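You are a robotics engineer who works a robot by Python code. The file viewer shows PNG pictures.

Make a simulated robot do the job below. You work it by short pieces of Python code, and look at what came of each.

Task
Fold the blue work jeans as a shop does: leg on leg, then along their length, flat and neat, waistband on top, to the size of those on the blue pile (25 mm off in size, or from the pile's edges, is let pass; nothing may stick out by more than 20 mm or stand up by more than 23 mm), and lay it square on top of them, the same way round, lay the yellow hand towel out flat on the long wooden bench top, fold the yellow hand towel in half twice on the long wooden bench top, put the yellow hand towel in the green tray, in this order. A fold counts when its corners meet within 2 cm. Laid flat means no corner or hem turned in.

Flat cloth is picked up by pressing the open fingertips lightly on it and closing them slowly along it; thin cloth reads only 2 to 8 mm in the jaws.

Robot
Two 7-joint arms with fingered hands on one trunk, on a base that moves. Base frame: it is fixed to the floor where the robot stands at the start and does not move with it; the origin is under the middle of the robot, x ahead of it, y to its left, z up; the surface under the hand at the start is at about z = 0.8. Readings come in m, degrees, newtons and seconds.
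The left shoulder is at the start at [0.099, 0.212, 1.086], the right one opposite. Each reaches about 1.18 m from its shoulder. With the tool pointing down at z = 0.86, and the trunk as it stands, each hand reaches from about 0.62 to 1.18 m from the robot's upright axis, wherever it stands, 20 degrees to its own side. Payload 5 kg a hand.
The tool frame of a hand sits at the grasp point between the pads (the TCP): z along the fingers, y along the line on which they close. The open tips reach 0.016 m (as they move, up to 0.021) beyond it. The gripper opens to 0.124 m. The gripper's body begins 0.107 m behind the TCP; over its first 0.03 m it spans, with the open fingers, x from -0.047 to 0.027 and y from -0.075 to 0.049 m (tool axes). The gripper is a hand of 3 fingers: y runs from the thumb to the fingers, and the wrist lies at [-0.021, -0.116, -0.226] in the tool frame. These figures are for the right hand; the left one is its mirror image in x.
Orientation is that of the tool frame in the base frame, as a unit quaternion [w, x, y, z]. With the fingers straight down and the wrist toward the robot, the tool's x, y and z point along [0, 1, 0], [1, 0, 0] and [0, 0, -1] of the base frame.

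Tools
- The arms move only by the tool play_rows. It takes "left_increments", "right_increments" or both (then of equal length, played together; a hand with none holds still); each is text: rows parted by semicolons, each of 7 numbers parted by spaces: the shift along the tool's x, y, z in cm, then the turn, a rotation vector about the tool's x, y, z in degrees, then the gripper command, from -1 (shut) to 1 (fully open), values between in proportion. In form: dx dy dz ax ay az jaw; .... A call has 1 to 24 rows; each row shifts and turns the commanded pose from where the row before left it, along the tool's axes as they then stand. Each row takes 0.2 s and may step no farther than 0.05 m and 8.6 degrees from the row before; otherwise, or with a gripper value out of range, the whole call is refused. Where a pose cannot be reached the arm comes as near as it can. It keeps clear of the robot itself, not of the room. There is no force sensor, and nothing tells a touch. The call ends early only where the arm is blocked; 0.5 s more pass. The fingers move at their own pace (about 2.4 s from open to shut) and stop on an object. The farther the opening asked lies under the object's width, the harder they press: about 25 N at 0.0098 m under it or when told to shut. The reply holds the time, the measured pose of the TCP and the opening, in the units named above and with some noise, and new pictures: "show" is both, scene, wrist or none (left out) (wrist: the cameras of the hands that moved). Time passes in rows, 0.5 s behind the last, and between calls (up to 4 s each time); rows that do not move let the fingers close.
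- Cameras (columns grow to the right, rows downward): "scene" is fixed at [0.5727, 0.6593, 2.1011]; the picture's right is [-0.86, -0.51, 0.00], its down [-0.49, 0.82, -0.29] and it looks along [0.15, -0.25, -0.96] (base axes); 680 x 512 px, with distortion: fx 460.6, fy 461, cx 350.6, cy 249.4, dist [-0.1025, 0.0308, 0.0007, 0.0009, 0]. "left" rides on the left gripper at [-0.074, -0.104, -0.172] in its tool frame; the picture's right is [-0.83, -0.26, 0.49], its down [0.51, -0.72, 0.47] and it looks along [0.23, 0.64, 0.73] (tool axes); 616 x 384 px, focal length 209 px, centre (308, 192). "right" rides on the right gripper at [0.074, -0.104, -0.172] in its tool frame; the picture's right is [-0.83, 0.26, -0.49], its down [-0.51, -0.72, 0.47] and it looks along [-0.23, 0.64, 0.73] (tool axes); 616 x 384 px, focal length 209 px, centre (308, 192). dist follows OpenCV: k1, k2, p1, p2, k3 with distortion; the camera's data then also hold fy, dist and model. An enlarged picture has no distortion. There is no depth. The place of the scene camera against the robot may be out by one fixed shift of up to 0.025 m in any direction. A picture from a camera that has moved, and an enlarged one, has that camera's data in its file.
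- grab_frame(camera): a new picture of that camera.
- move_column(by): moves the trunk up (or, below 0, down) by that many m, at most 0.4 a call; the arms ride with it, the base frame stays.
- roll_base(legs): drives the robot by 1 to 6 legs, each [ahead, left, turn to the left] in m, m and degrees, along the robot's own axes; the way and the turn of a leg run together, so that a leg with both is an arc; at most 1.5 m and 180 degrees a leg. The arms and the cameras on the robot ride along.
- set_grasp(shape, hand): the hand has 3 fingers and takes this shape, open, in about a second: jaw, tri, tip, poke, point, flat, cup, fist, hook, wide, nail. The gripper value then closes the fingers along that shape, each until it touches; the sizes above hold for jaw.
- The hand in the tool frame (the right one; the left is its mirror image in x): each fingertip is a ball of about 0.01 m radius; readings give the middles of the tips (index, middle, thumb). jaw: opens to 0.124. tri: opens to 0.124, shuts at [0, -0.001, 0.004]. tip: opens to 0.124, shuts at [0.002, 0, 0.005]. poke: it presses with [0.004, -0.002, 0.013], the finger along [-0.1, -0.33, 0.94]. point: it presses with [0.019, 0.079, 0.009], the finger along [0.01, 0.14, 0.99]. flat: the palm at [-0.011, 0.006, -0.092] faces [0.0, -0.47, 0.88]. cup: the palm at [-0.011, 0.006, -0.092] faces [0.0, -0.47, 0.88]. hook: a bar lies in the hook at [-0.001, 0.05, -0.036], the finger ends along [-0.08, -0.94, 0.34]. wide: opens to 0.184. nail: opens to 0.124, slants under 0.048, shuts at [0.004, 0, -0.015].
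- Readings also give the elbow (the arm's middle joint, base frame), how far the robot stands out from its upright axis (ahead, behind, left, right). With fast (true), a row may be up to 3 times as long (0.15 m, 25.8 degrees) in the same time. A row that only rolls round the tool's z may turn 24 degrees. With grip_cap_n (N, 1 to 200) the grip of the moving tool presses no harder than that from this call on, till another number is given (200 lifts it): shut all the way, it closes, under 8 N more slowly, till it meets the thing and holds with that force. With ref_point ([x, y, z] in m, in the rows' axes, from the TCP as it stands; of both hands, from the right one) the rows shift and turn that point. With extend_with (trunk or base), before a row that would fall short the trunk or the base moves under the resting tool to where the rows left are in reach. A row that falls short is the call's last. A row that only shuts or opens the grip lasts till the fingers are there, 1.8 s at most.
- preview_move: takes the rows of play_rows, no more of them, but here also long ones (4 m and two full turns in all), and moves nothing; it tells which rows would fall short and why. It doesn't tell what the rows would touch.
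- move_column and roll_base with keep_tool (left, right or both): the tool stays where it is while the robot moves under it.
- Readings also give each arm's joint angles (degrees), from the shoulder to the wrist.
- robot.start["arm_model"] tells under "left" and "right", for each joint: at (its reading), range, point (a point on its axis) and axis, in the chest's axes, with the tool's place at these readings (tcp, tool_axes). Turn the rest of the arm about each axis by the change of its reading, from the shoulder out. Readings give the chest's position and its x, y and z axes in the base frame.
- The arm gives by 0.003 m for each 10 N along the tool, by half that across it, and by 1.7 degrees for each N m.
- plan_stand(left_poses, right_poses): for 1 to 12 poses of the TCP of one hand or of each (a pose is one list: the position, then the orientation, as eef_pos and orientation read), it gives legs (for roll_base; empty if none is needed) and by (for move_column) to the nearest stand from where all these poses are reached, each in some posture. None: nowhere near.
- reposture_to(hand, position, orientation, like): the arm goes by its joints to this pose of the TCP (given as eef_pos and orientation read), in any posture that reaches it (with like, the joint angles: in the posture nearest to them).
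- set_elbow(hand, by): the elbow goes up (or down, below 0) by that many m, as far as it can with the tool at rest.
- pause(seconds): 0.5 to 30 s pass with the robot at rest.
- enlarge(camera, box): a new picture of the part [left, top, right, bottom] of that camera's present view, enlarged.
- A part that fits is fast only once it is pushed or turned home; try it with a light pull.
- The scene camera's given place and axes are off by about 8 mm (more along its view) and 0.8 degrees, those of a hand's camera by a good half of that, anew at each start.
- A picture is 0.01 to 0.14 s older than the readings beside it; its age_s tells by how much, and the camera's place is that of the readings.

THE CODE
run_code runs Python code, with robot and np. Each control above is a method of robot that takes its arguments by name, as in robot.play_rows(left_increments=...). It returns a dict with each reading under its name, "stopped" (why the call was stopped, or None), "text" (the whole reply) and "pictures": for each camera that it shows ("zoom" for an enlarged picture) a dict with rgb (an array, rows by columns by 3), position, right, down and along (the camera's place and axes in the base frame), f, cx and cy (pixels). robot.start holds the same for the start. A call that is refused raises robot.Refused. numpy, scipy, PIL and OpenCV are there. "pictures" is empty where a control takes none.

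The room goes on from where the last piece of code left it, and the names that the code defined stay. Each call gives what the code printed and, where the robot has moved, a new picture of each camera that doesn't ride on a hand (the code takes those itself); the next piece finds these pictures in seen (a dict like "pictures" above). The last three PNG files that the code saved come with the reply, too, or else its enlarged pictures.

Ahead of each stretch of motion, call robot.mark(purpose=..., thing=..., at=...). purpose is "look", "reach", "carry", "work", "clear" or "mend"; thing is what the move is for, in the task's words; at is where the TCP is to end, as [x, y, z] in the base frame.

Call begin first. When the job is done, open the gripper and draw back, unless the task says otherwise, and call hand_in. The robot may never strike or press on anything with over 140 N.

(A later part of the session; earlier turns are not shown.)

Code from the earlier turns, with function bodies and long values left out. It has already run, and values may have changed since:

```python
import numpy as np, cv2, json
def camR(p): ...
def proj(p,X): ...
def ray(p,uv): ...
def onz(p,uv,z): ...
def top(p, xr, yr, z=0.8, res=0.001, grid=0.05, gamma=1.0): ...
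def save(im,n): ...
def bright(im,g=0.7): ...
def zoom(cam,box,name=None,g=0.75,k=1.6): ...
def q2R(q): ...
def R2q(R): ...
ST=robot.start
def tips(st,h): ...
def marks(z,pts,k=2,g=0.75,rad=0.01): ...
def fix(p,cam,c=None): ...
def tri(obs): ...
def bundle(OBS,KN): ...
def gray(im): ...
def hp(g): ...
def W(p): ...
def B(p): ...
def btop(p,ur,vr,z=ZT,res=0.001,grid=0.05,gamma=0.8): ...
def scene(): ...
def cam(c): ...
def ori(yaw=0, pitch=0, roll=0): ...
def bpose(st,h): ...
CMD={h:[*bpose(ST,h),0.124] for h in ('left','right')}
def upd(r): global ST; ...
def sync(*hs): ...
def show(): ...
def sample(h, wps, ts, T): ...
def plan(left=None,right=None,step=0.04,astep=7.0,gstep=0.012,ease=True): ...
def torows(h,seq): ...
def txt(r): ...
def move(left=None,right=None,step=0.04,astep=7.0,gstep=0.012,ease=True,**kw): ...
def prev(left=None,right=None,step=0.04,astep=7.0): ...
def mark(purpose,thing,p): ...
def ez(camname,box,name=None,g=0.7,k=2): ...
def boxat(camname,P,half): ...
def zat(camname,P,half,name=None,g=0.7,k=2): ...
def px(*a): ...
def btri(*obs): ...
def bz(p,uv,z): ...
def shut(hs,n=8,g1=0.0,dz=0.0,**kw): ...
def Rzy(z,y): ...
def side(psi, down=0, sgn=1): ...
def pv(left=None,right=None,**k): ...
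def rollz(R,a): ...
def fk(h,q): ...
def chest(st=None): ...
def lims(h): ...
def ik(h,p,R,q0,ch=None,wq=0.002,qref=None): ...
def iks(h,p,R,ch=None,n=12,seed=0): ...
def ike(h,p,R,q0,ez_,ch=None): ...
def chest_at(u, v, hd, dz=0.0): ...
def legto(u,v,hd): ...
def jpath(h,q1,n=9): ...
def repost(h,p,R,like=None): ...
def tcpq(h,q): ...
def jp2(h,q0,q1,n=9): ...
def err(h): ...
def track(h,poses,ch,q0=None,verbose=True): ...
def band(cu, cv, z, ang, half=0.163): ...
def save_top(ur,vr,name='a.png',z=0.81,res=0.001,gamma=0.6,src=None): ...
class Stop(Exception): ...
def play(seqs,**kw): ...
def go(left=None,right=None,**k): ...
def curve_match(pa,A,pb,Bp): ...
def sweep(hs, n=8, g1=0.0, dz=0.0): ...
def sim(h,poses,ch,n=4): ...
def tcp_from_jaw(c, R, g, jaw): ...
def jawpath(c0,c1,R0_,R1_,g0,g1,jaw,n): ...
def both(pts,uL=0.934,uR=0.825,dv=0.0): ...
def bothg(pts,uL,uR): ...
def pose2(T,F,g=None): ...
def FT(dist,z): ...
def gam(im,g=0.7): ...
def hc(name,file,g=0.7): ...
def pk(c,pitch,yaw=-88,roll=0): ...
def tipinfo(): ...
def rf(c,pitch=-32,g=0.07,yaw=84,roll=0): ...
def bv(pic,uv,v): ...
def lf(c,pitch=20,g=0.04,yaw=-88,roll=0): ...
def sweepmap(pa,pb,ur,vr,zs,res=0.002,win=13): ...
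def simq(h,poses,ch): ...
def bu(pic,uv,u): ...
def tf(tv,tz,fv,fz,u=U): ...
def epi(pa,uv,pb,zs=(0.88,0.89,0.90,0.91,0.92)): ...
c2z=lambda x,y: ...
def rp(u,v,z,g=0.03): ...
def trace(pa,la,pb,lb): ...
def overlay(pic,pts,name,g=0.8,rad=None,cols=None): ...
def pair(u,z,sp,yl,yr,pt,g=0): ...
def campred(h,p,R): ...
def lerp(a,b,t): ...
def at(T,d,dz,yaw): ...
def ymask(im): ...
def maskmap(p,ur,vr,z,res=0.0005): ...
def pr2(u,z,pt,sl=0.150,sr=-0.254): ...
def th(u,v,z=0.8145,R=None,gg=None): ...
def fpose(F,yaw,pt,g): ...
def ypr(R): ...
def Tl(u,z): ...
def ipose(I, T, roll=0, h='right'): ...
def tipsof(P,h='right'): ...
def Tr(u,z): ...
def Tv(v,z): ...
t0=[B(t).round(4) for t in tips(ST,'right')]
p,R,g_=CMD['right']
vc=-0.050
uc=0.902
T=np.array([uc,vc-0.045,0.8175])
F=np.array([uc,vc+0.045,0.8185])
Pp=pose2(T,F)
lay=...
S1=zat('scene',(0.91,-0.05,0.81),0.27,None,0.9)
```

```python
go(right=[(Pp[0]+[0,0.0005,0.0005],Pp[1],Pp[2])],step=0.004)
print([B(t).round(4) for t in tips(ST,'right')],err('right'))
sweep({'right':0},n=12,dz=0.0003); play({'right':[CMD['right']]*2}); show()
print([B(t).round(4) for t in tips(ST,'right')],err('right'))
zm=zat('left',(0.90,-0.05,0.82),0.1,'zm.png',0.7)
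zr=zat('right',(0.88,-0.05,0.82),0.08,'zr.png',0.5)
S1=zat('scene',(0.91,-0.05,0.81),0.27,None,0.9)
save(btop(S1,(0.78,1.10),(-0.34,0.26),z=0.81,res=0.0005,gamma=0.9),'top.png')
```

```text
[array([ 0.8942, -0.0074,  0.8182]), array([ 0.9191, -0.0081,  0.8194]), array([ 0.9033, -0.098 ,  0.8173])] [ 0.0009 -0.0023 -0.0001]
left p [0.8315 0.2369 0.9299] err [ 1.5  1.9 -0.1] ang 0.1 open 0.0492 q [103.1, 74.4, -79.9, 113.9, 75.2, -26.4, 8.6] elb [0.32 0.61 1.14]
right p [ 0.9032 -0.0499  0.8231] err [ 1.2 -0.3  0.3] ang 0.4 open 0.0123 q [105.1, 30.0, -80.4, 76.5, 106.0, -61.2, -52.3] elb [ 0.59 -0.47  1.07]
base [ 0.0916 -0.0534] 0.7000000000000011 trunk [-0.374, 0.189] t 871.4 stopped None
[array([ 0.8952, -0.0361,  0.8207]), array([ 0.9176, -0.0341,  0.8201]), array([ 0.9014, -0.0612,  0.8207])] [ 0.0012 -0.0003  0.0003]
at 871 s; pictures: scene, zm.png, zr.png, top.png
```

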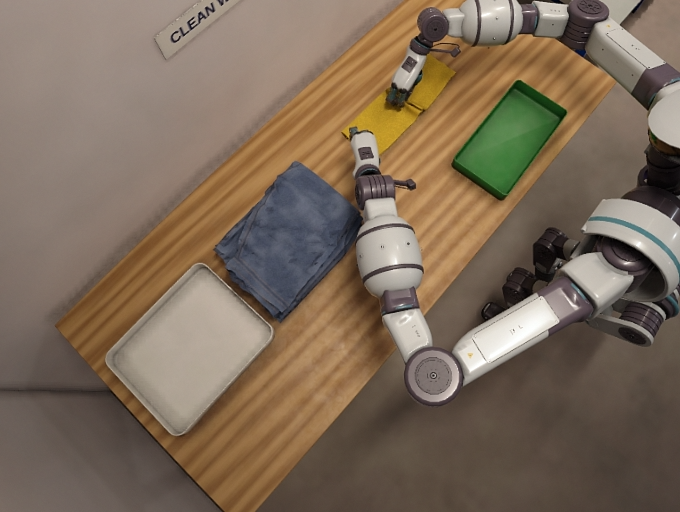

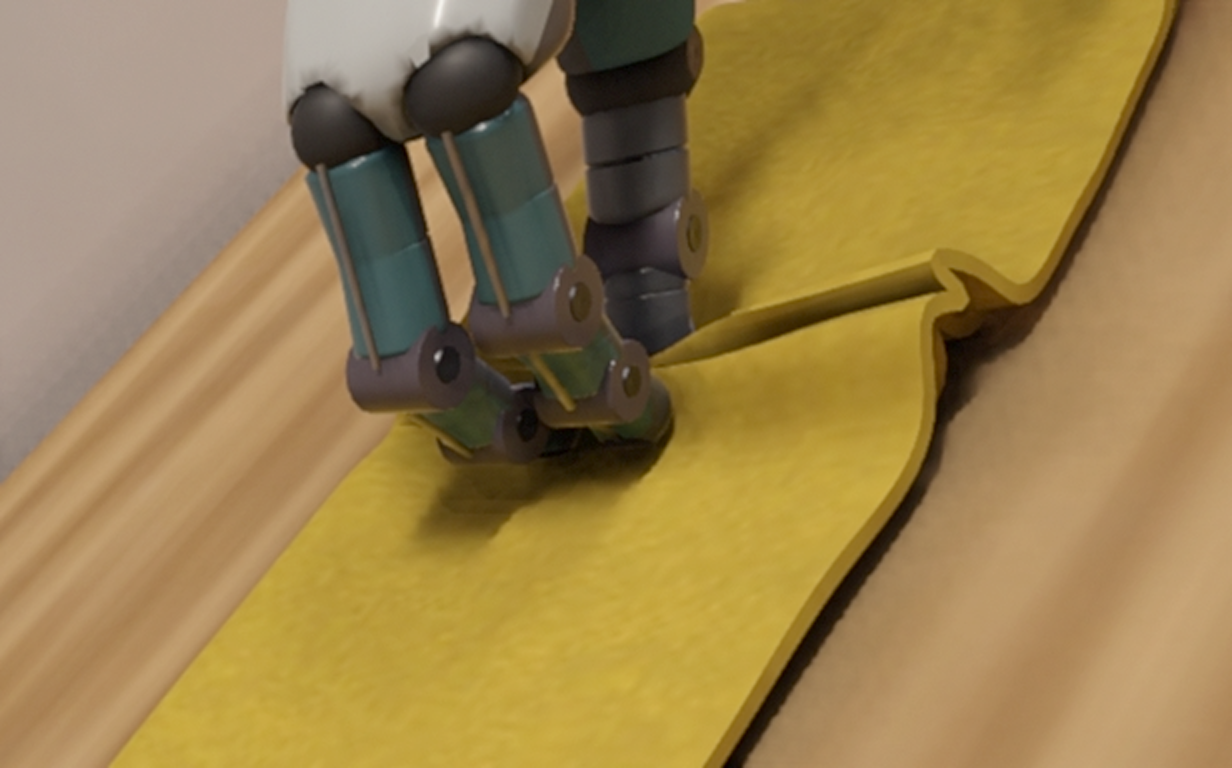

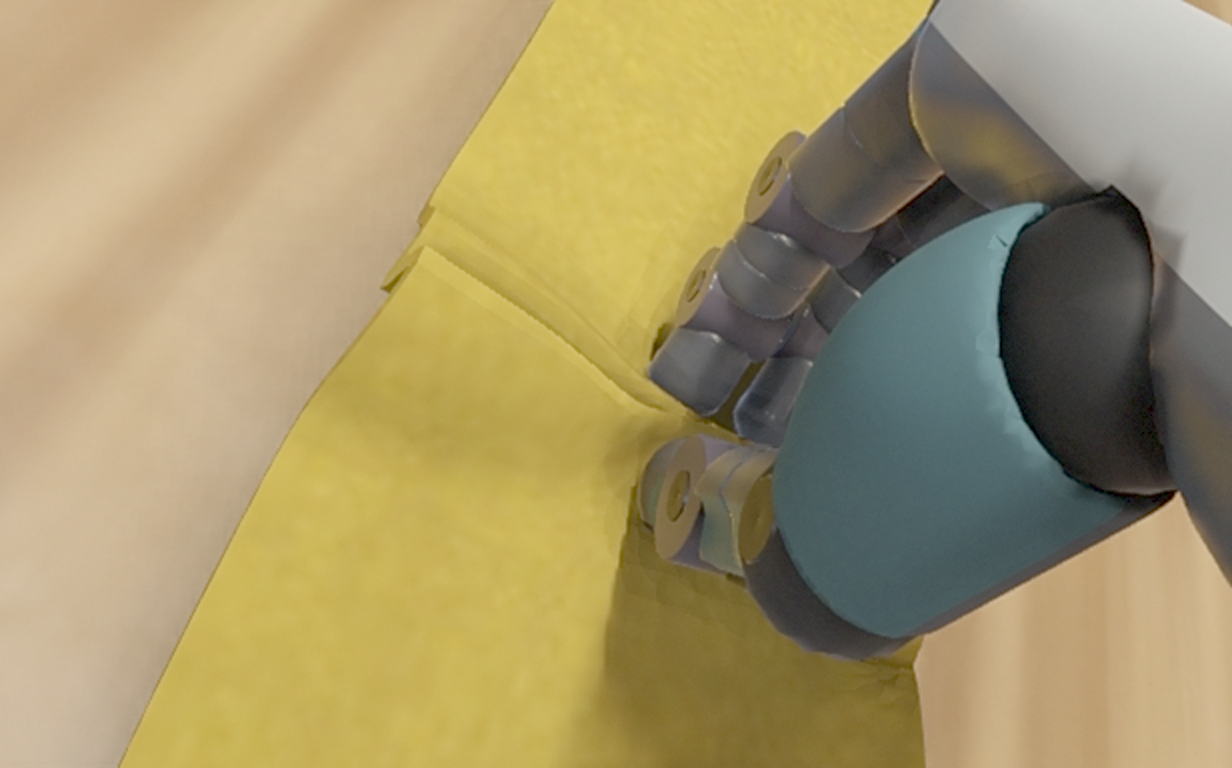

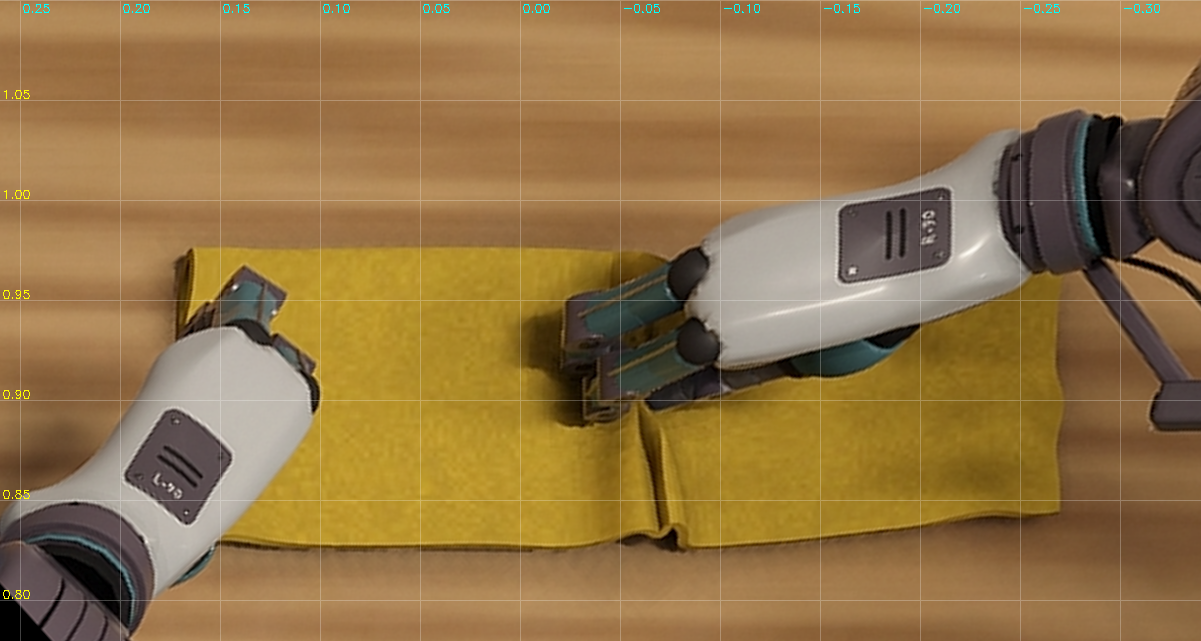

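```python
z0=zat('left',(0.83,-0.06,0.815),0.04,'z0.png',0.55)
p,R,g_=CMD['right']
mark('work','yellow hand towel',[uc,-0.41,0.832])
go(right=[(p+[0,0.005,0.06],R,0)],step=0.012); show()
zm=zat('left',(0.88,-0.05,0.85),0.11,'zm.png',0.6)
S1=zat('scene',(0.91,-0.05,0.81),0.27,None,0.9)
save(btop(S1,(0.78,1.10),(-0.34,0.26),z=0.81,res=0.0005,gamma=0.9),'top.png')
```

```text
left p [0.8319 0.2369 0.9296] err [ 1.9  1.9 -0.4] ang 0.1 open 0.0492 q [103.3, 74.5, -79.8, 114.0, 75.3, -26.5, 8.6] elb [0.32 0.61 1.14]
right p [ 0.9037 -0.0453  0.881 ] err [ 1.7 -0.6 -1.8] ang 0.3 open 0.0117 q [109.1, 30.4, -79.8, 78.5, 107.1, -63.8, -48.9] elb [ 0.6  -0.47  1.1 ]
base [ 0.0916 -0.0534] 0.7000000000000011 trunk [-0.374, 0.189] t 873.2 stopped None
at 873 s; pictures: scene, z0.png, zm.png, top.png
```

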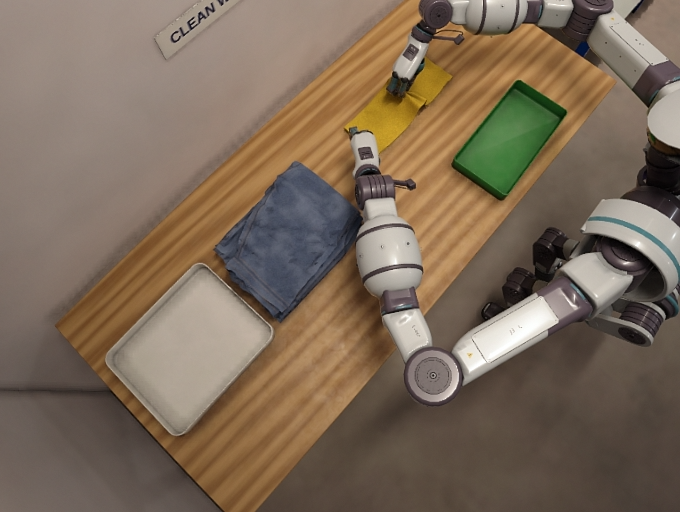

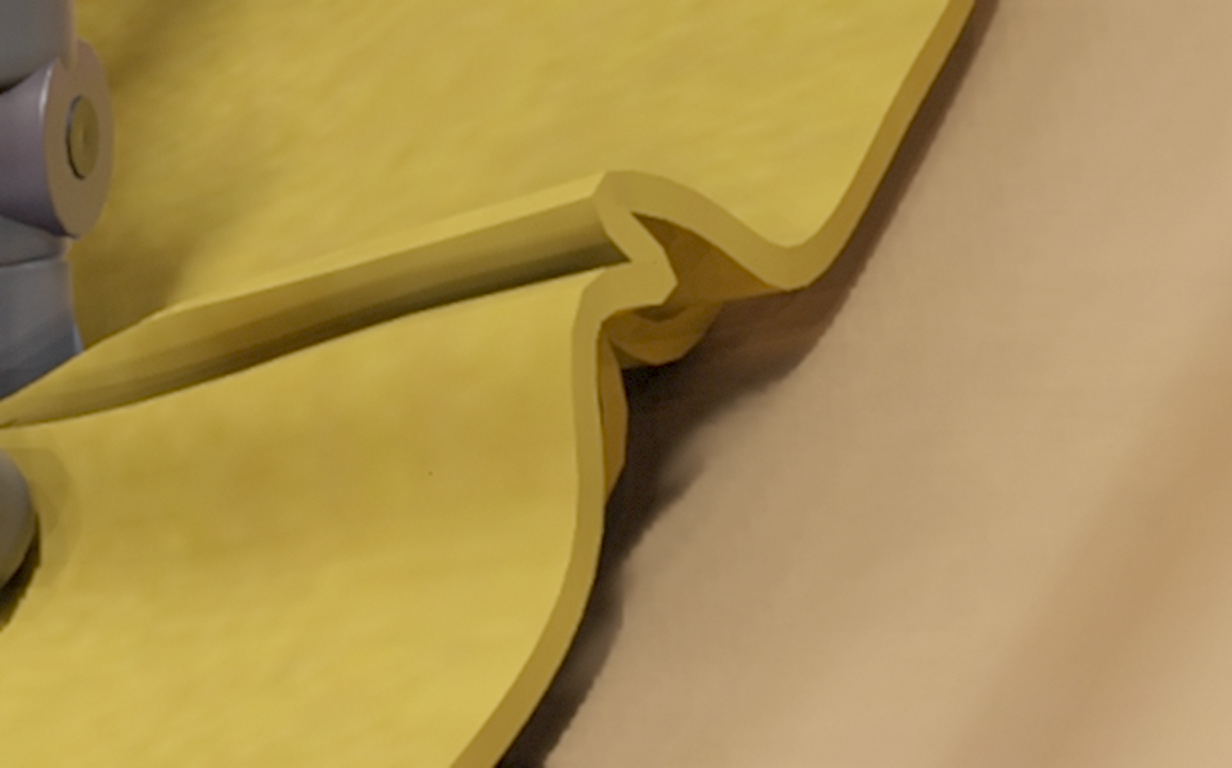

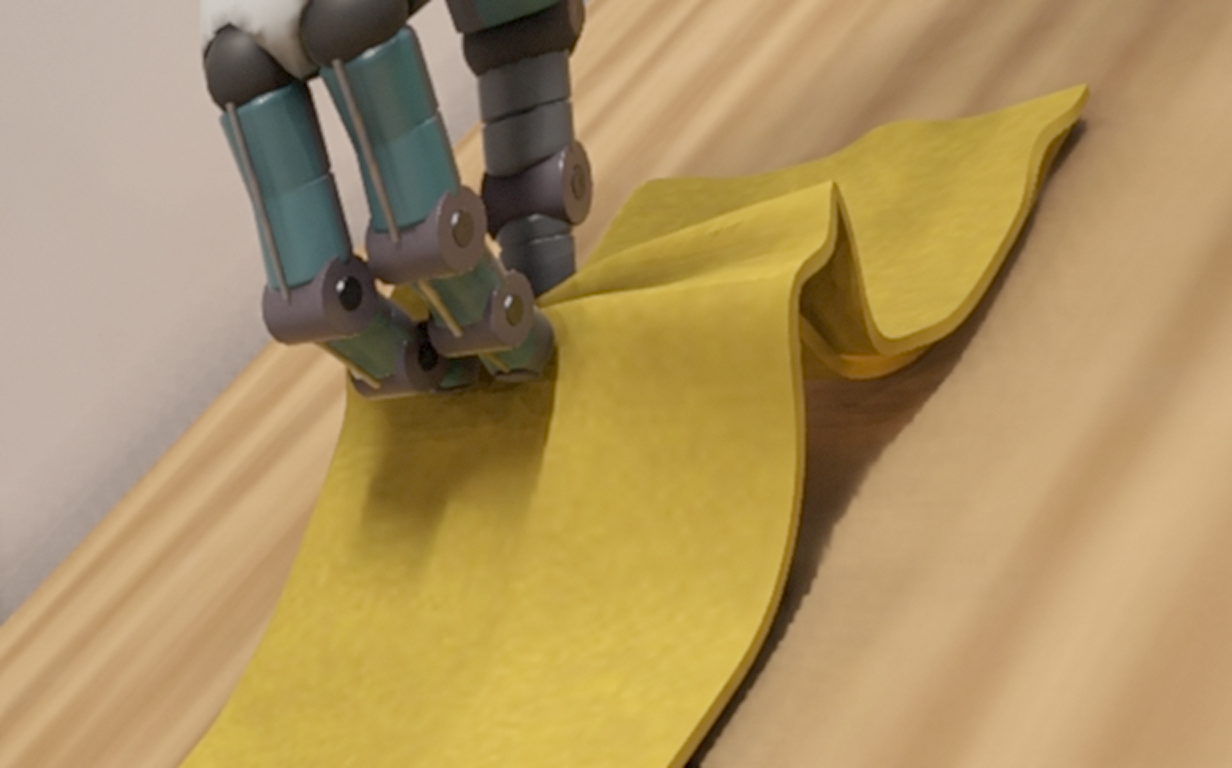

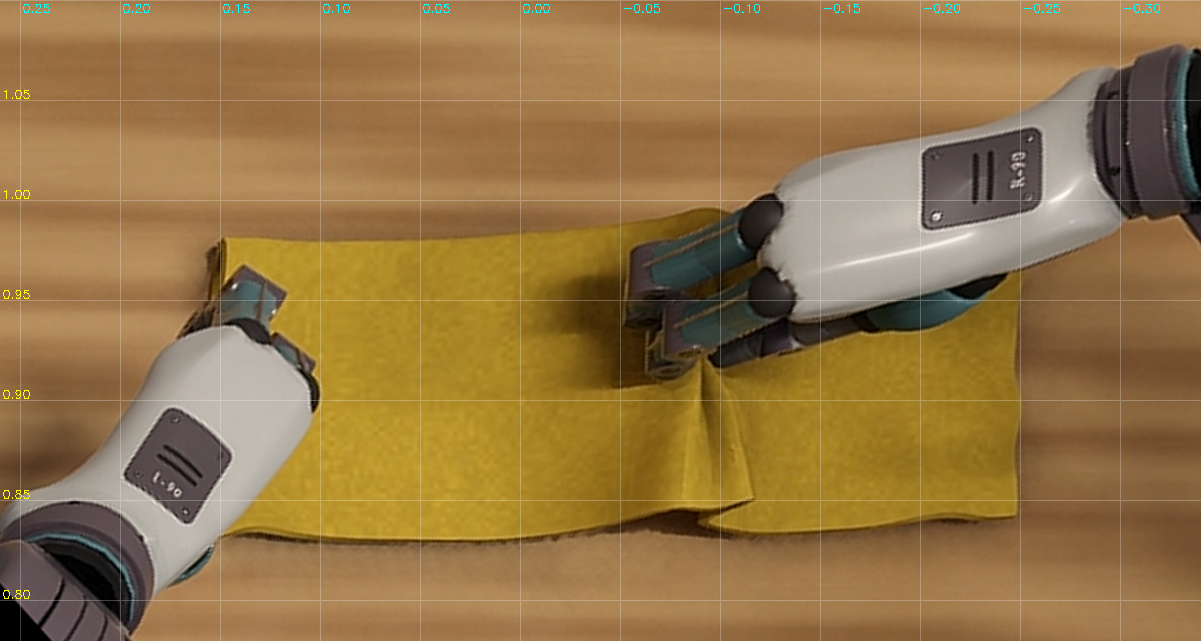

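```python
go(right=[(np.array([uc,-0.03,0.96]),ori(90,3),0),(np.array([uc,-0.005,1.062]),ori(90,8),0)],step=0.02); show()
La=hc('left','La.png',0.7)
zm=zat('left',(0.89,-0.005,0.87),0.09,'zm.png',0.6)
zr=hc('right','zr.png',0.5)
```

```text
left p [0.8322 0.2368 0.9294] err [ 2.2  1.8 -0.6] ang 0.1 open 0.0492 q [103.5, 74.5, -79.7, 114.1, 75.4, -26.7, 8.6] elb [0.32 0.61 1.13]
right p [ 0.9046 -0.0052  1.0595] err [ 2.6 -0.2 -2.5] ang 0.2 open 0.0113 q [118.8, 27.9, -74.4, 77.4, 114.0, -69.3, -43.0] elb [ 0.62 -0.46  1.16]
base [ 0.0916 -0.0534] 0.7000000000000011 trunk [-0.374, 0.189] t 875.9 stopped None
at 878 s; pictures: scene, La.png, zm.png, zr.png
```

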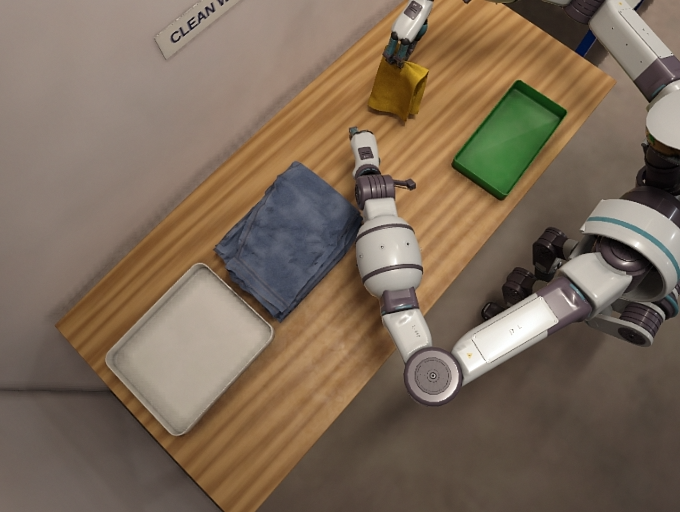

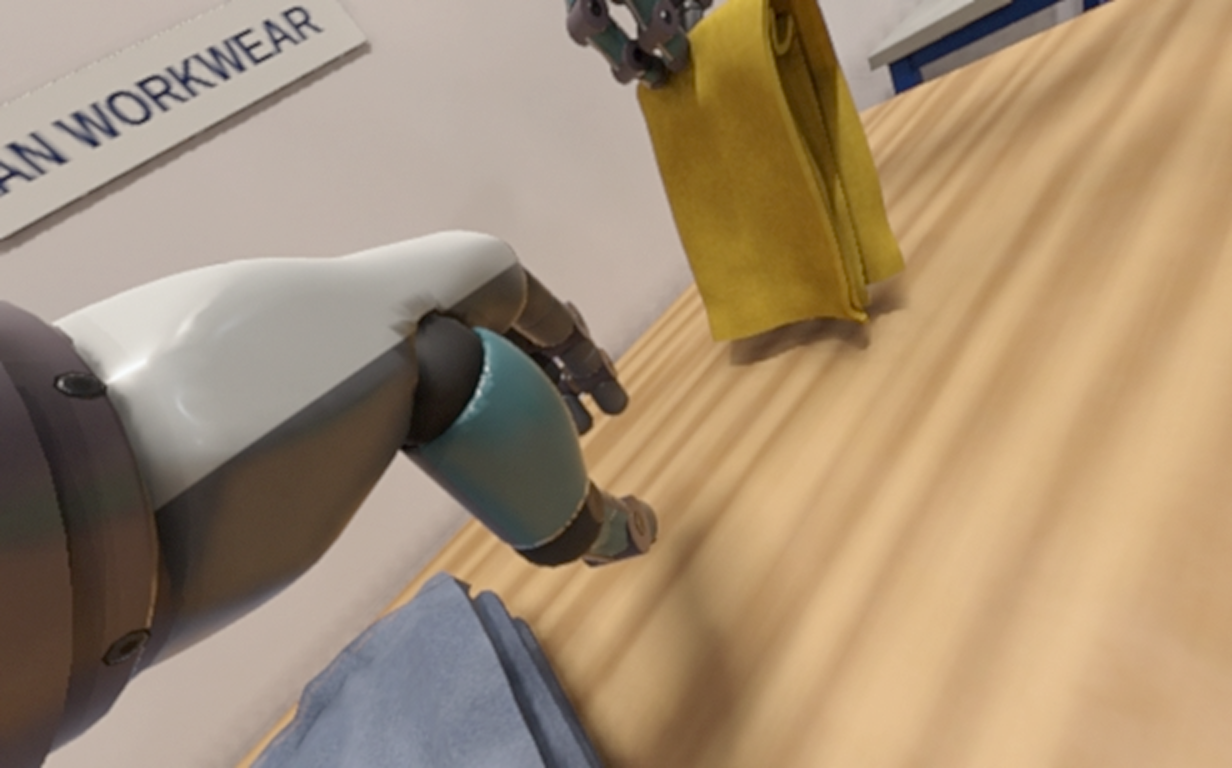

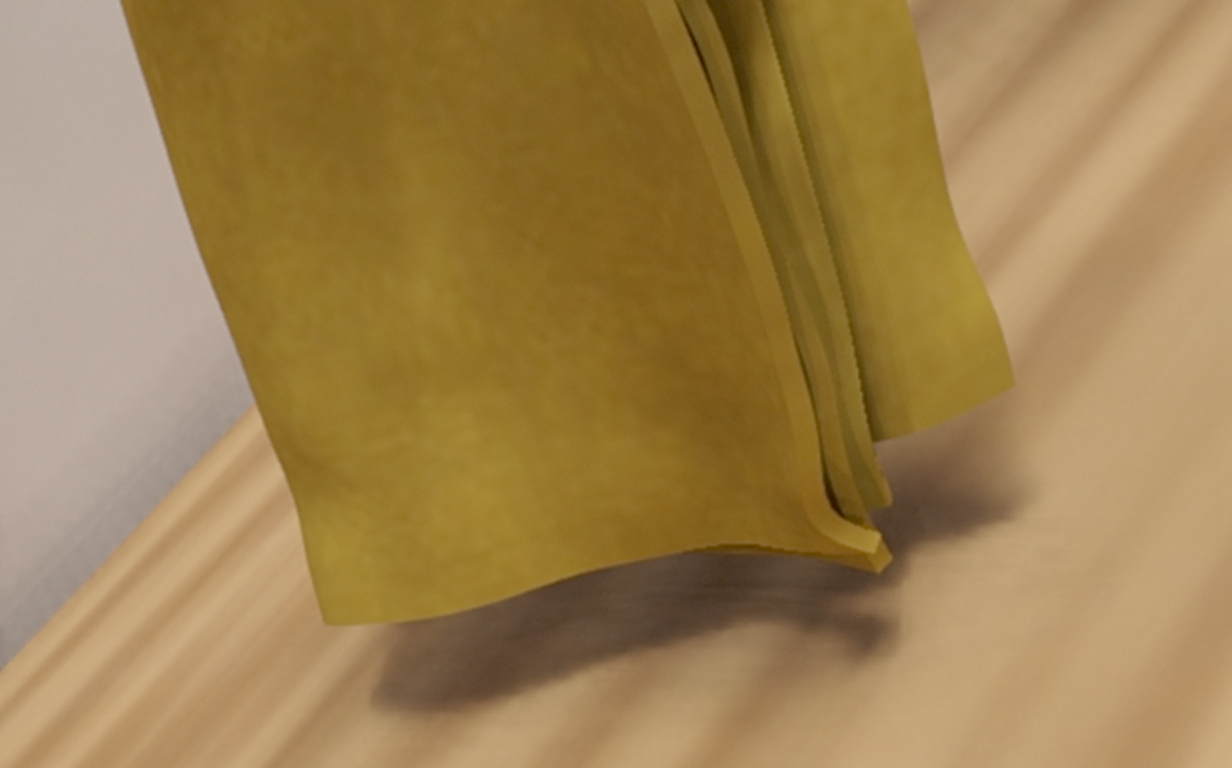

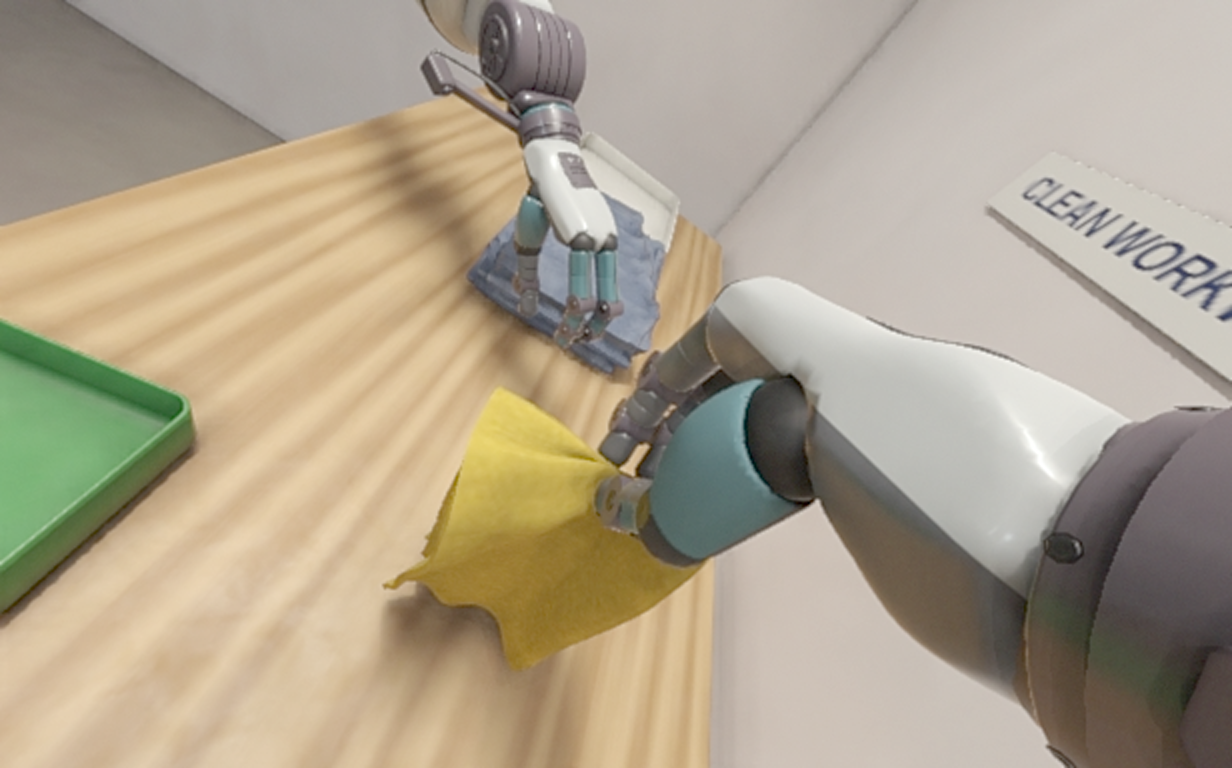

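```python
zs=zat('scene',(0.90,-0.02,0.92),0.13,'zs.png',0.6)
zr=ez('right',[160,220,340,340],'zr.png',0.5)
zt=ez('left',[300,0,480,112],'zt.png',0.55)
```

```text
at 878 s; pictures: zs.png, zr.png, zt.png
```

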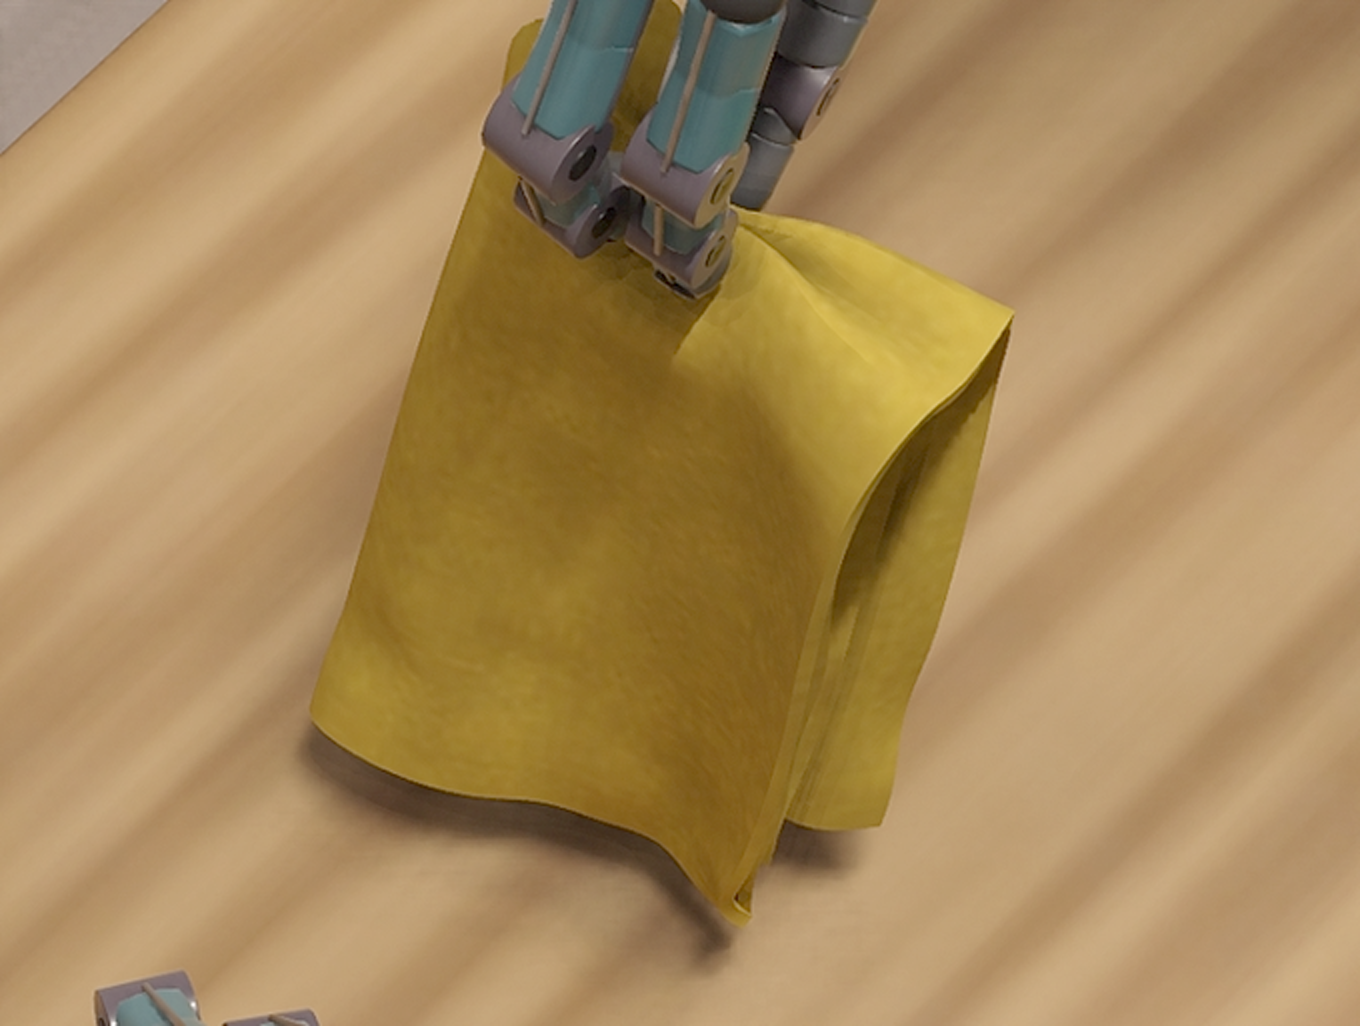

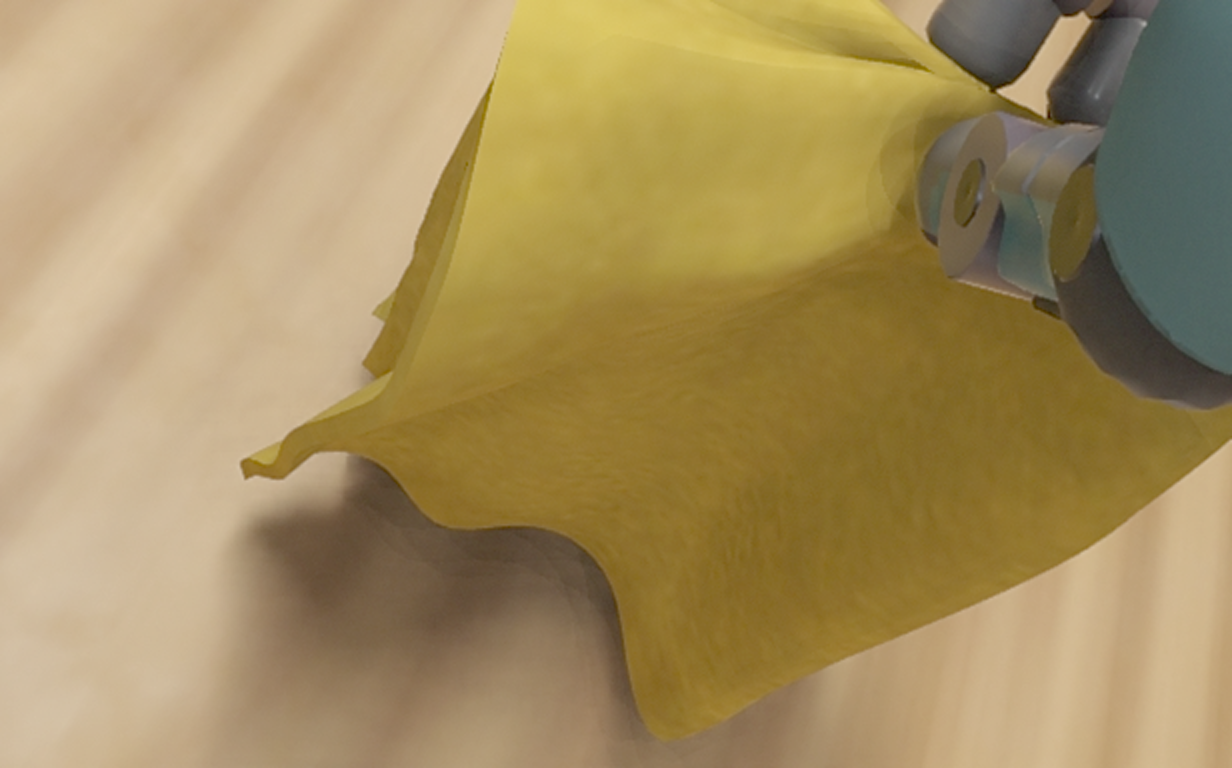

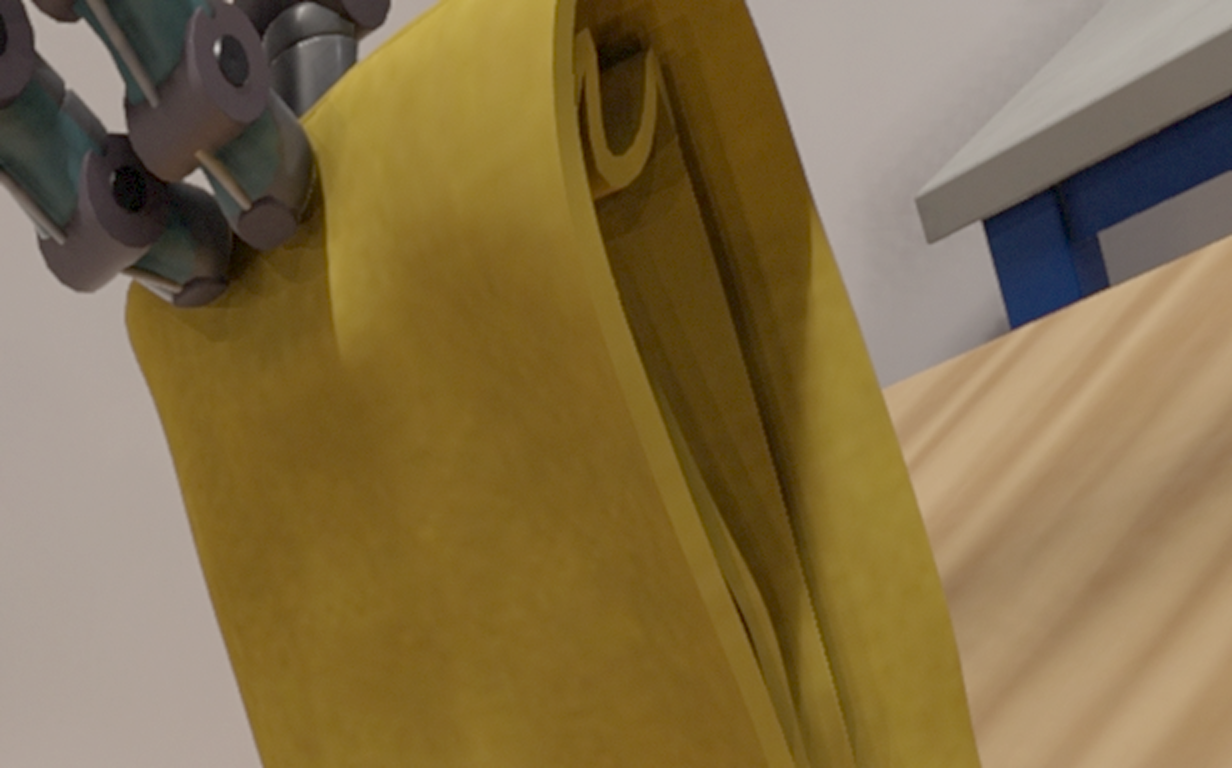

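```python
print('L1',btri((zm,(1014,385)),(zs,(880,825)),(zr,(245,472))))
print('L2',btri((zm,(888,505)),(zr,(365,365))))
print('L4',btri((zm,(880,545)),(zs,(742,915))), 'L3',btri((zm,(878,572)),(zs,(748,922))),btri((zm,(880,560)),(zr,(375,313))))
print('crease left half',btri((zm,(325,625)),(zs,(312,715))))
print('crease right half',[bz(zr,(665,738),z).round(3) for z in (0.82,0.83,0.84)])
print('edge mid R',[bz(zr,q,0.83).round(3) for q in [(350,453),(450,525),(560,535),(620,610)]])
print('edge mid L',[bz(zs,q,0.83).round(3) for q in [(420,780),(530,800),(650,835)]])
```

```text
L1 (array([ 0.8279, -0.0345,  0.8389]), [array([-18.,   5.]), array([ 0., -1.]), array([-15.,   1.])])
L2 (array([ 0.8404, -0.0013,  0.8349]), [array([-16.,   2.]), array([-13.,   1.])])
L4 (array([0.8393, 0.0066, 0.8293]), [array([-12.,   6.]), array([ 9., -0.])]) L3 (array([0.841 , 0.0039, 0.8209]), [array([-1.,  0.]), array([ 1., -0.])]) (array([0.8364, 0.0128, 0.8315]), [array([-14.,   2.]), array([-11.,   1.])])
crease left half (array([0.9705, 0.0422, 0.8355]), [array([-3.,  3.]), array([ 3., -2.])])
crease right half [array([ 0.957, -0.047,  0.82 ]), array([ 0.954, -0.049,  0.83 ]), array([ 0.951, -0.051,  0.84 ])]
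edge mid R [array([ 0.851, -0.018,  0.83 ]), array([ 0.881, -0.024,  0.83 ]), array([ 0.909, -0.017,  0.83 ]), array([ 0.931, -0.027,  0.83 ])]
edge mid L [array([0.937, 0.036, 0.83 ]), array([0.909, 0.02 , 0.83 ]), array([0.877, 0.006, 0.83 ])]
at 878 s; pictures: none, as the robot has not moved
```

```python
go(right=[(np.array([uc,-0.07,1.036]),ori(90,15),0),(np.array([uc,-0.15,1.012]),ori(90,24),0),(np.array([uc,-0.215,0.985]),ori(90,30),0)],step=0.022); show()
zm=zat('left',(0.89,-0.13,0.85),0.12,'zm.png',0.6)
zr=hc('right','zr.png',0.5)
zs=zat('scene',(0.90,-0.14,0.85),0.13,'zs.png',0.6)
```

```text
left p [0.8321 0.2368 0.9296] err [ 2.1  1.8 -0.4] ang 0.1 open 0.0492 q [103.3, 74.5, -79.8, 114.0, 75.3, -26.5, 8.6] elb [0.32 0.61 1.13]
right p [ 0.9028 -0.2147  0.9844] err [ 0.8  0.3 -0.6] ang 0.3 open 0.0102 q [98.9, 46.0, -59.5, 76.3, 132.9, -71.1, -70.5] elb [ 0.51 -0.58  1.06]
base [ 0.0916 -0.0535] 0.7000000000000011 trunk [-0.374, 0.189] t 880.5 stopped None
at 881 s; pictures: scene, zm.png, zr.png, zs.png
```

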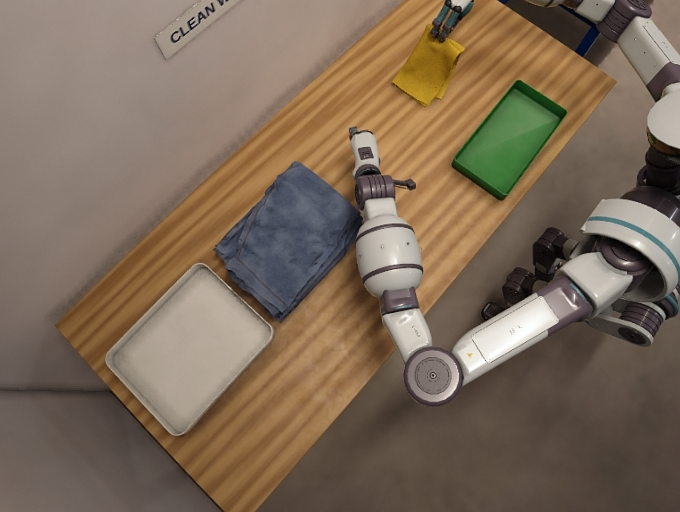

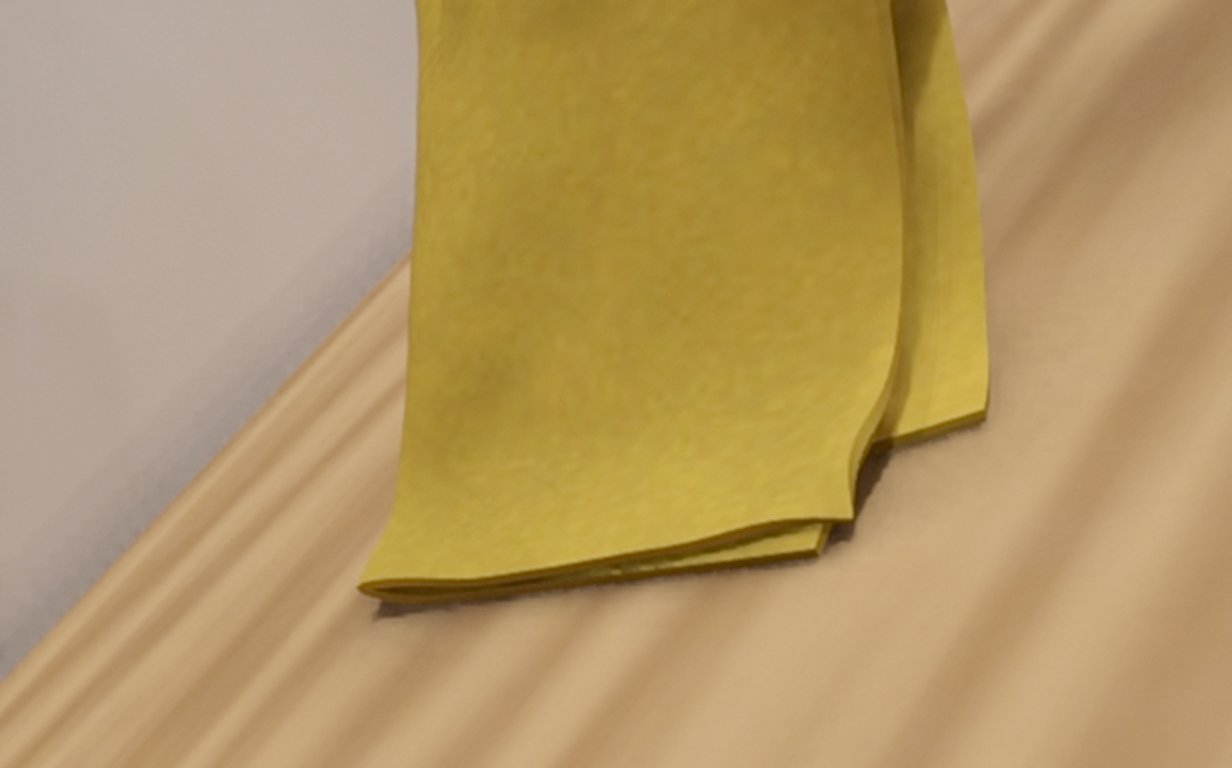

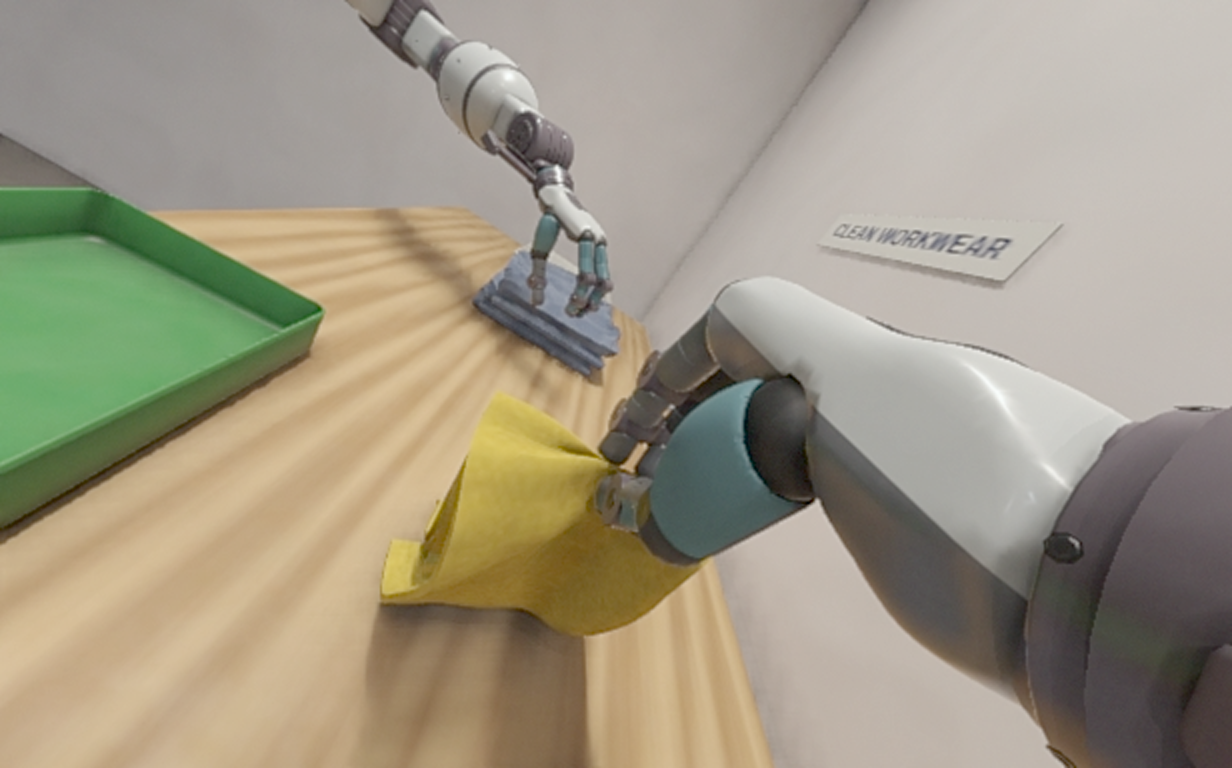

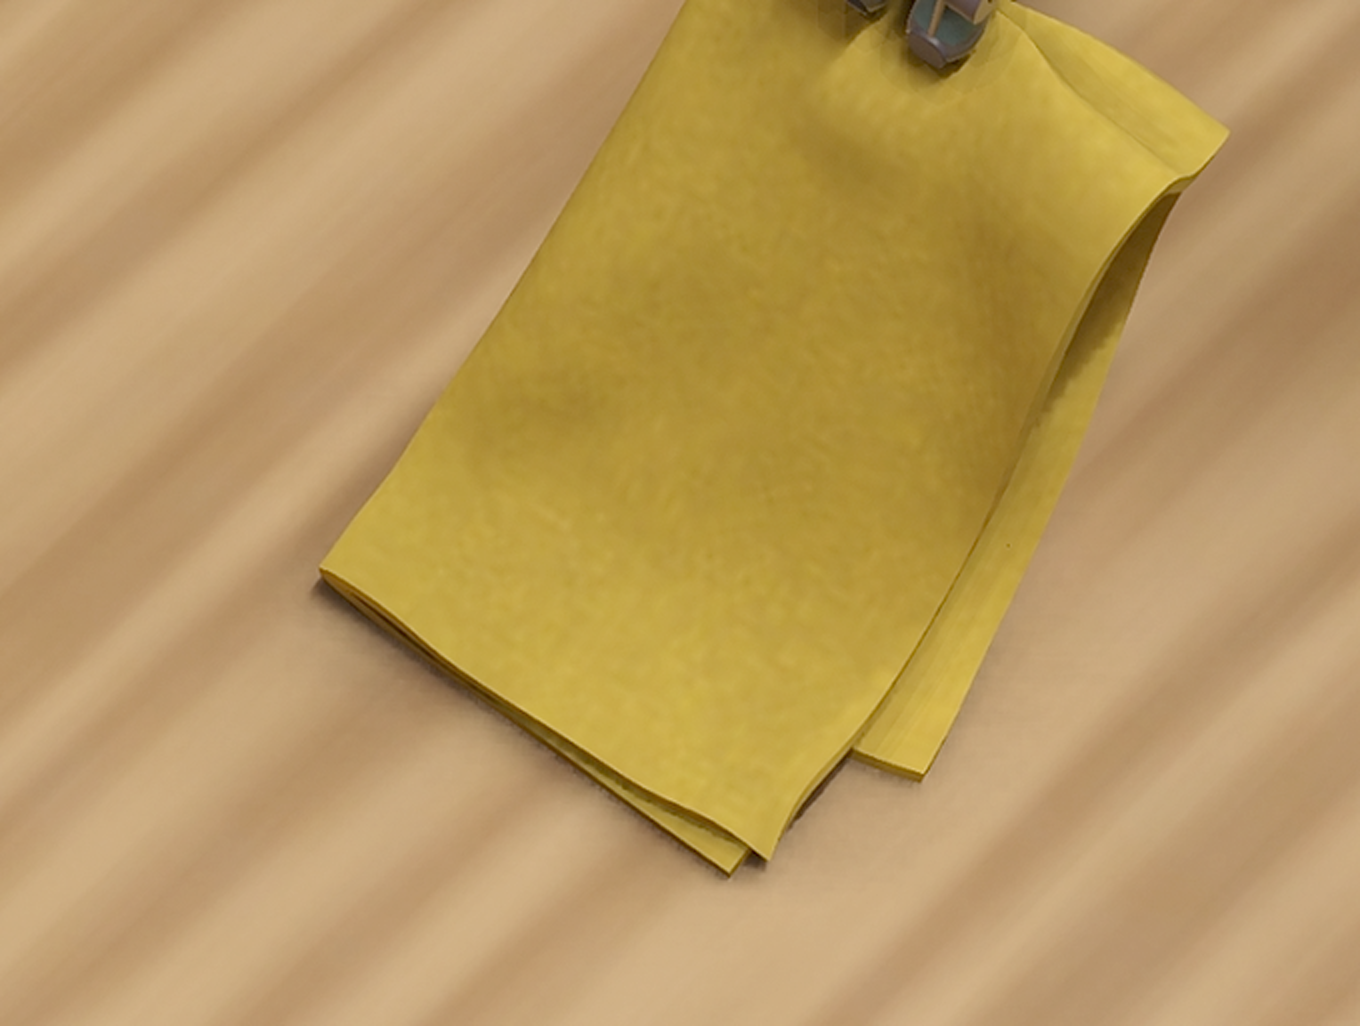

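```python
for n,q,z in [('L1',(922,773),0.8055),('L3',(730,870),0.8055),('L4',(768,857),0.811),('cL',(320,572),0.812)]: print(n,bz(zs,q,z).round(4))
path=[(np.array([uc,-0.29,0.935]),ori(90,35),0),(np.array([uc,-0.36,0.885]),ori(90,38),0),(np.array([uc,-0.42,0.85]),ori(90,40),0)]
print(pv(right=path))
go(right=path,step=0.02); show()
zm=zat('left',(0.89,-0.25,0.82),0.13,'zm.png',0.6)
zr=hc('right','zr.png',0.5)
zs=zat('scene',(0.90,-0.29,0.82),0.15,'zs.png',0.7)
```

```text
L1 [ 0.8171 -0.1523  0.8055]
L3 [ 0.8368 -0.0934  0.8055]
L4 [ 0.83   -0.0999  0.811 ]
cL [ 0.9782 -0.0875  0.812 ]
8 rows: every row is in reach
left p [0.8321 0.237  0.9294] err [ 2.1  2.  -0.6] ang 0.1 open 0.0492 q [103.2, 74.4, -79.9, 114.0, 75.2, -26.5, 8.6] elb [0.32 0.61 1.13]
right p [ 0.9031 -0.4217  0.8471] err [ 1.1 -1.7 -2.9] ang 0.2 open 0.0105 q [89.6, 45.6, -53.9, 45.3, 142.5, -93.5, -97.6] elb [ 0.49 -0.58  1.01]
base [ 0.0916 -0.0534] 0.7000000000000011 trunk [-0.374, 0.189] t 884.2 stopped None
at 884 s; pictures: scene, zm.png, zr.png, zs.png
```

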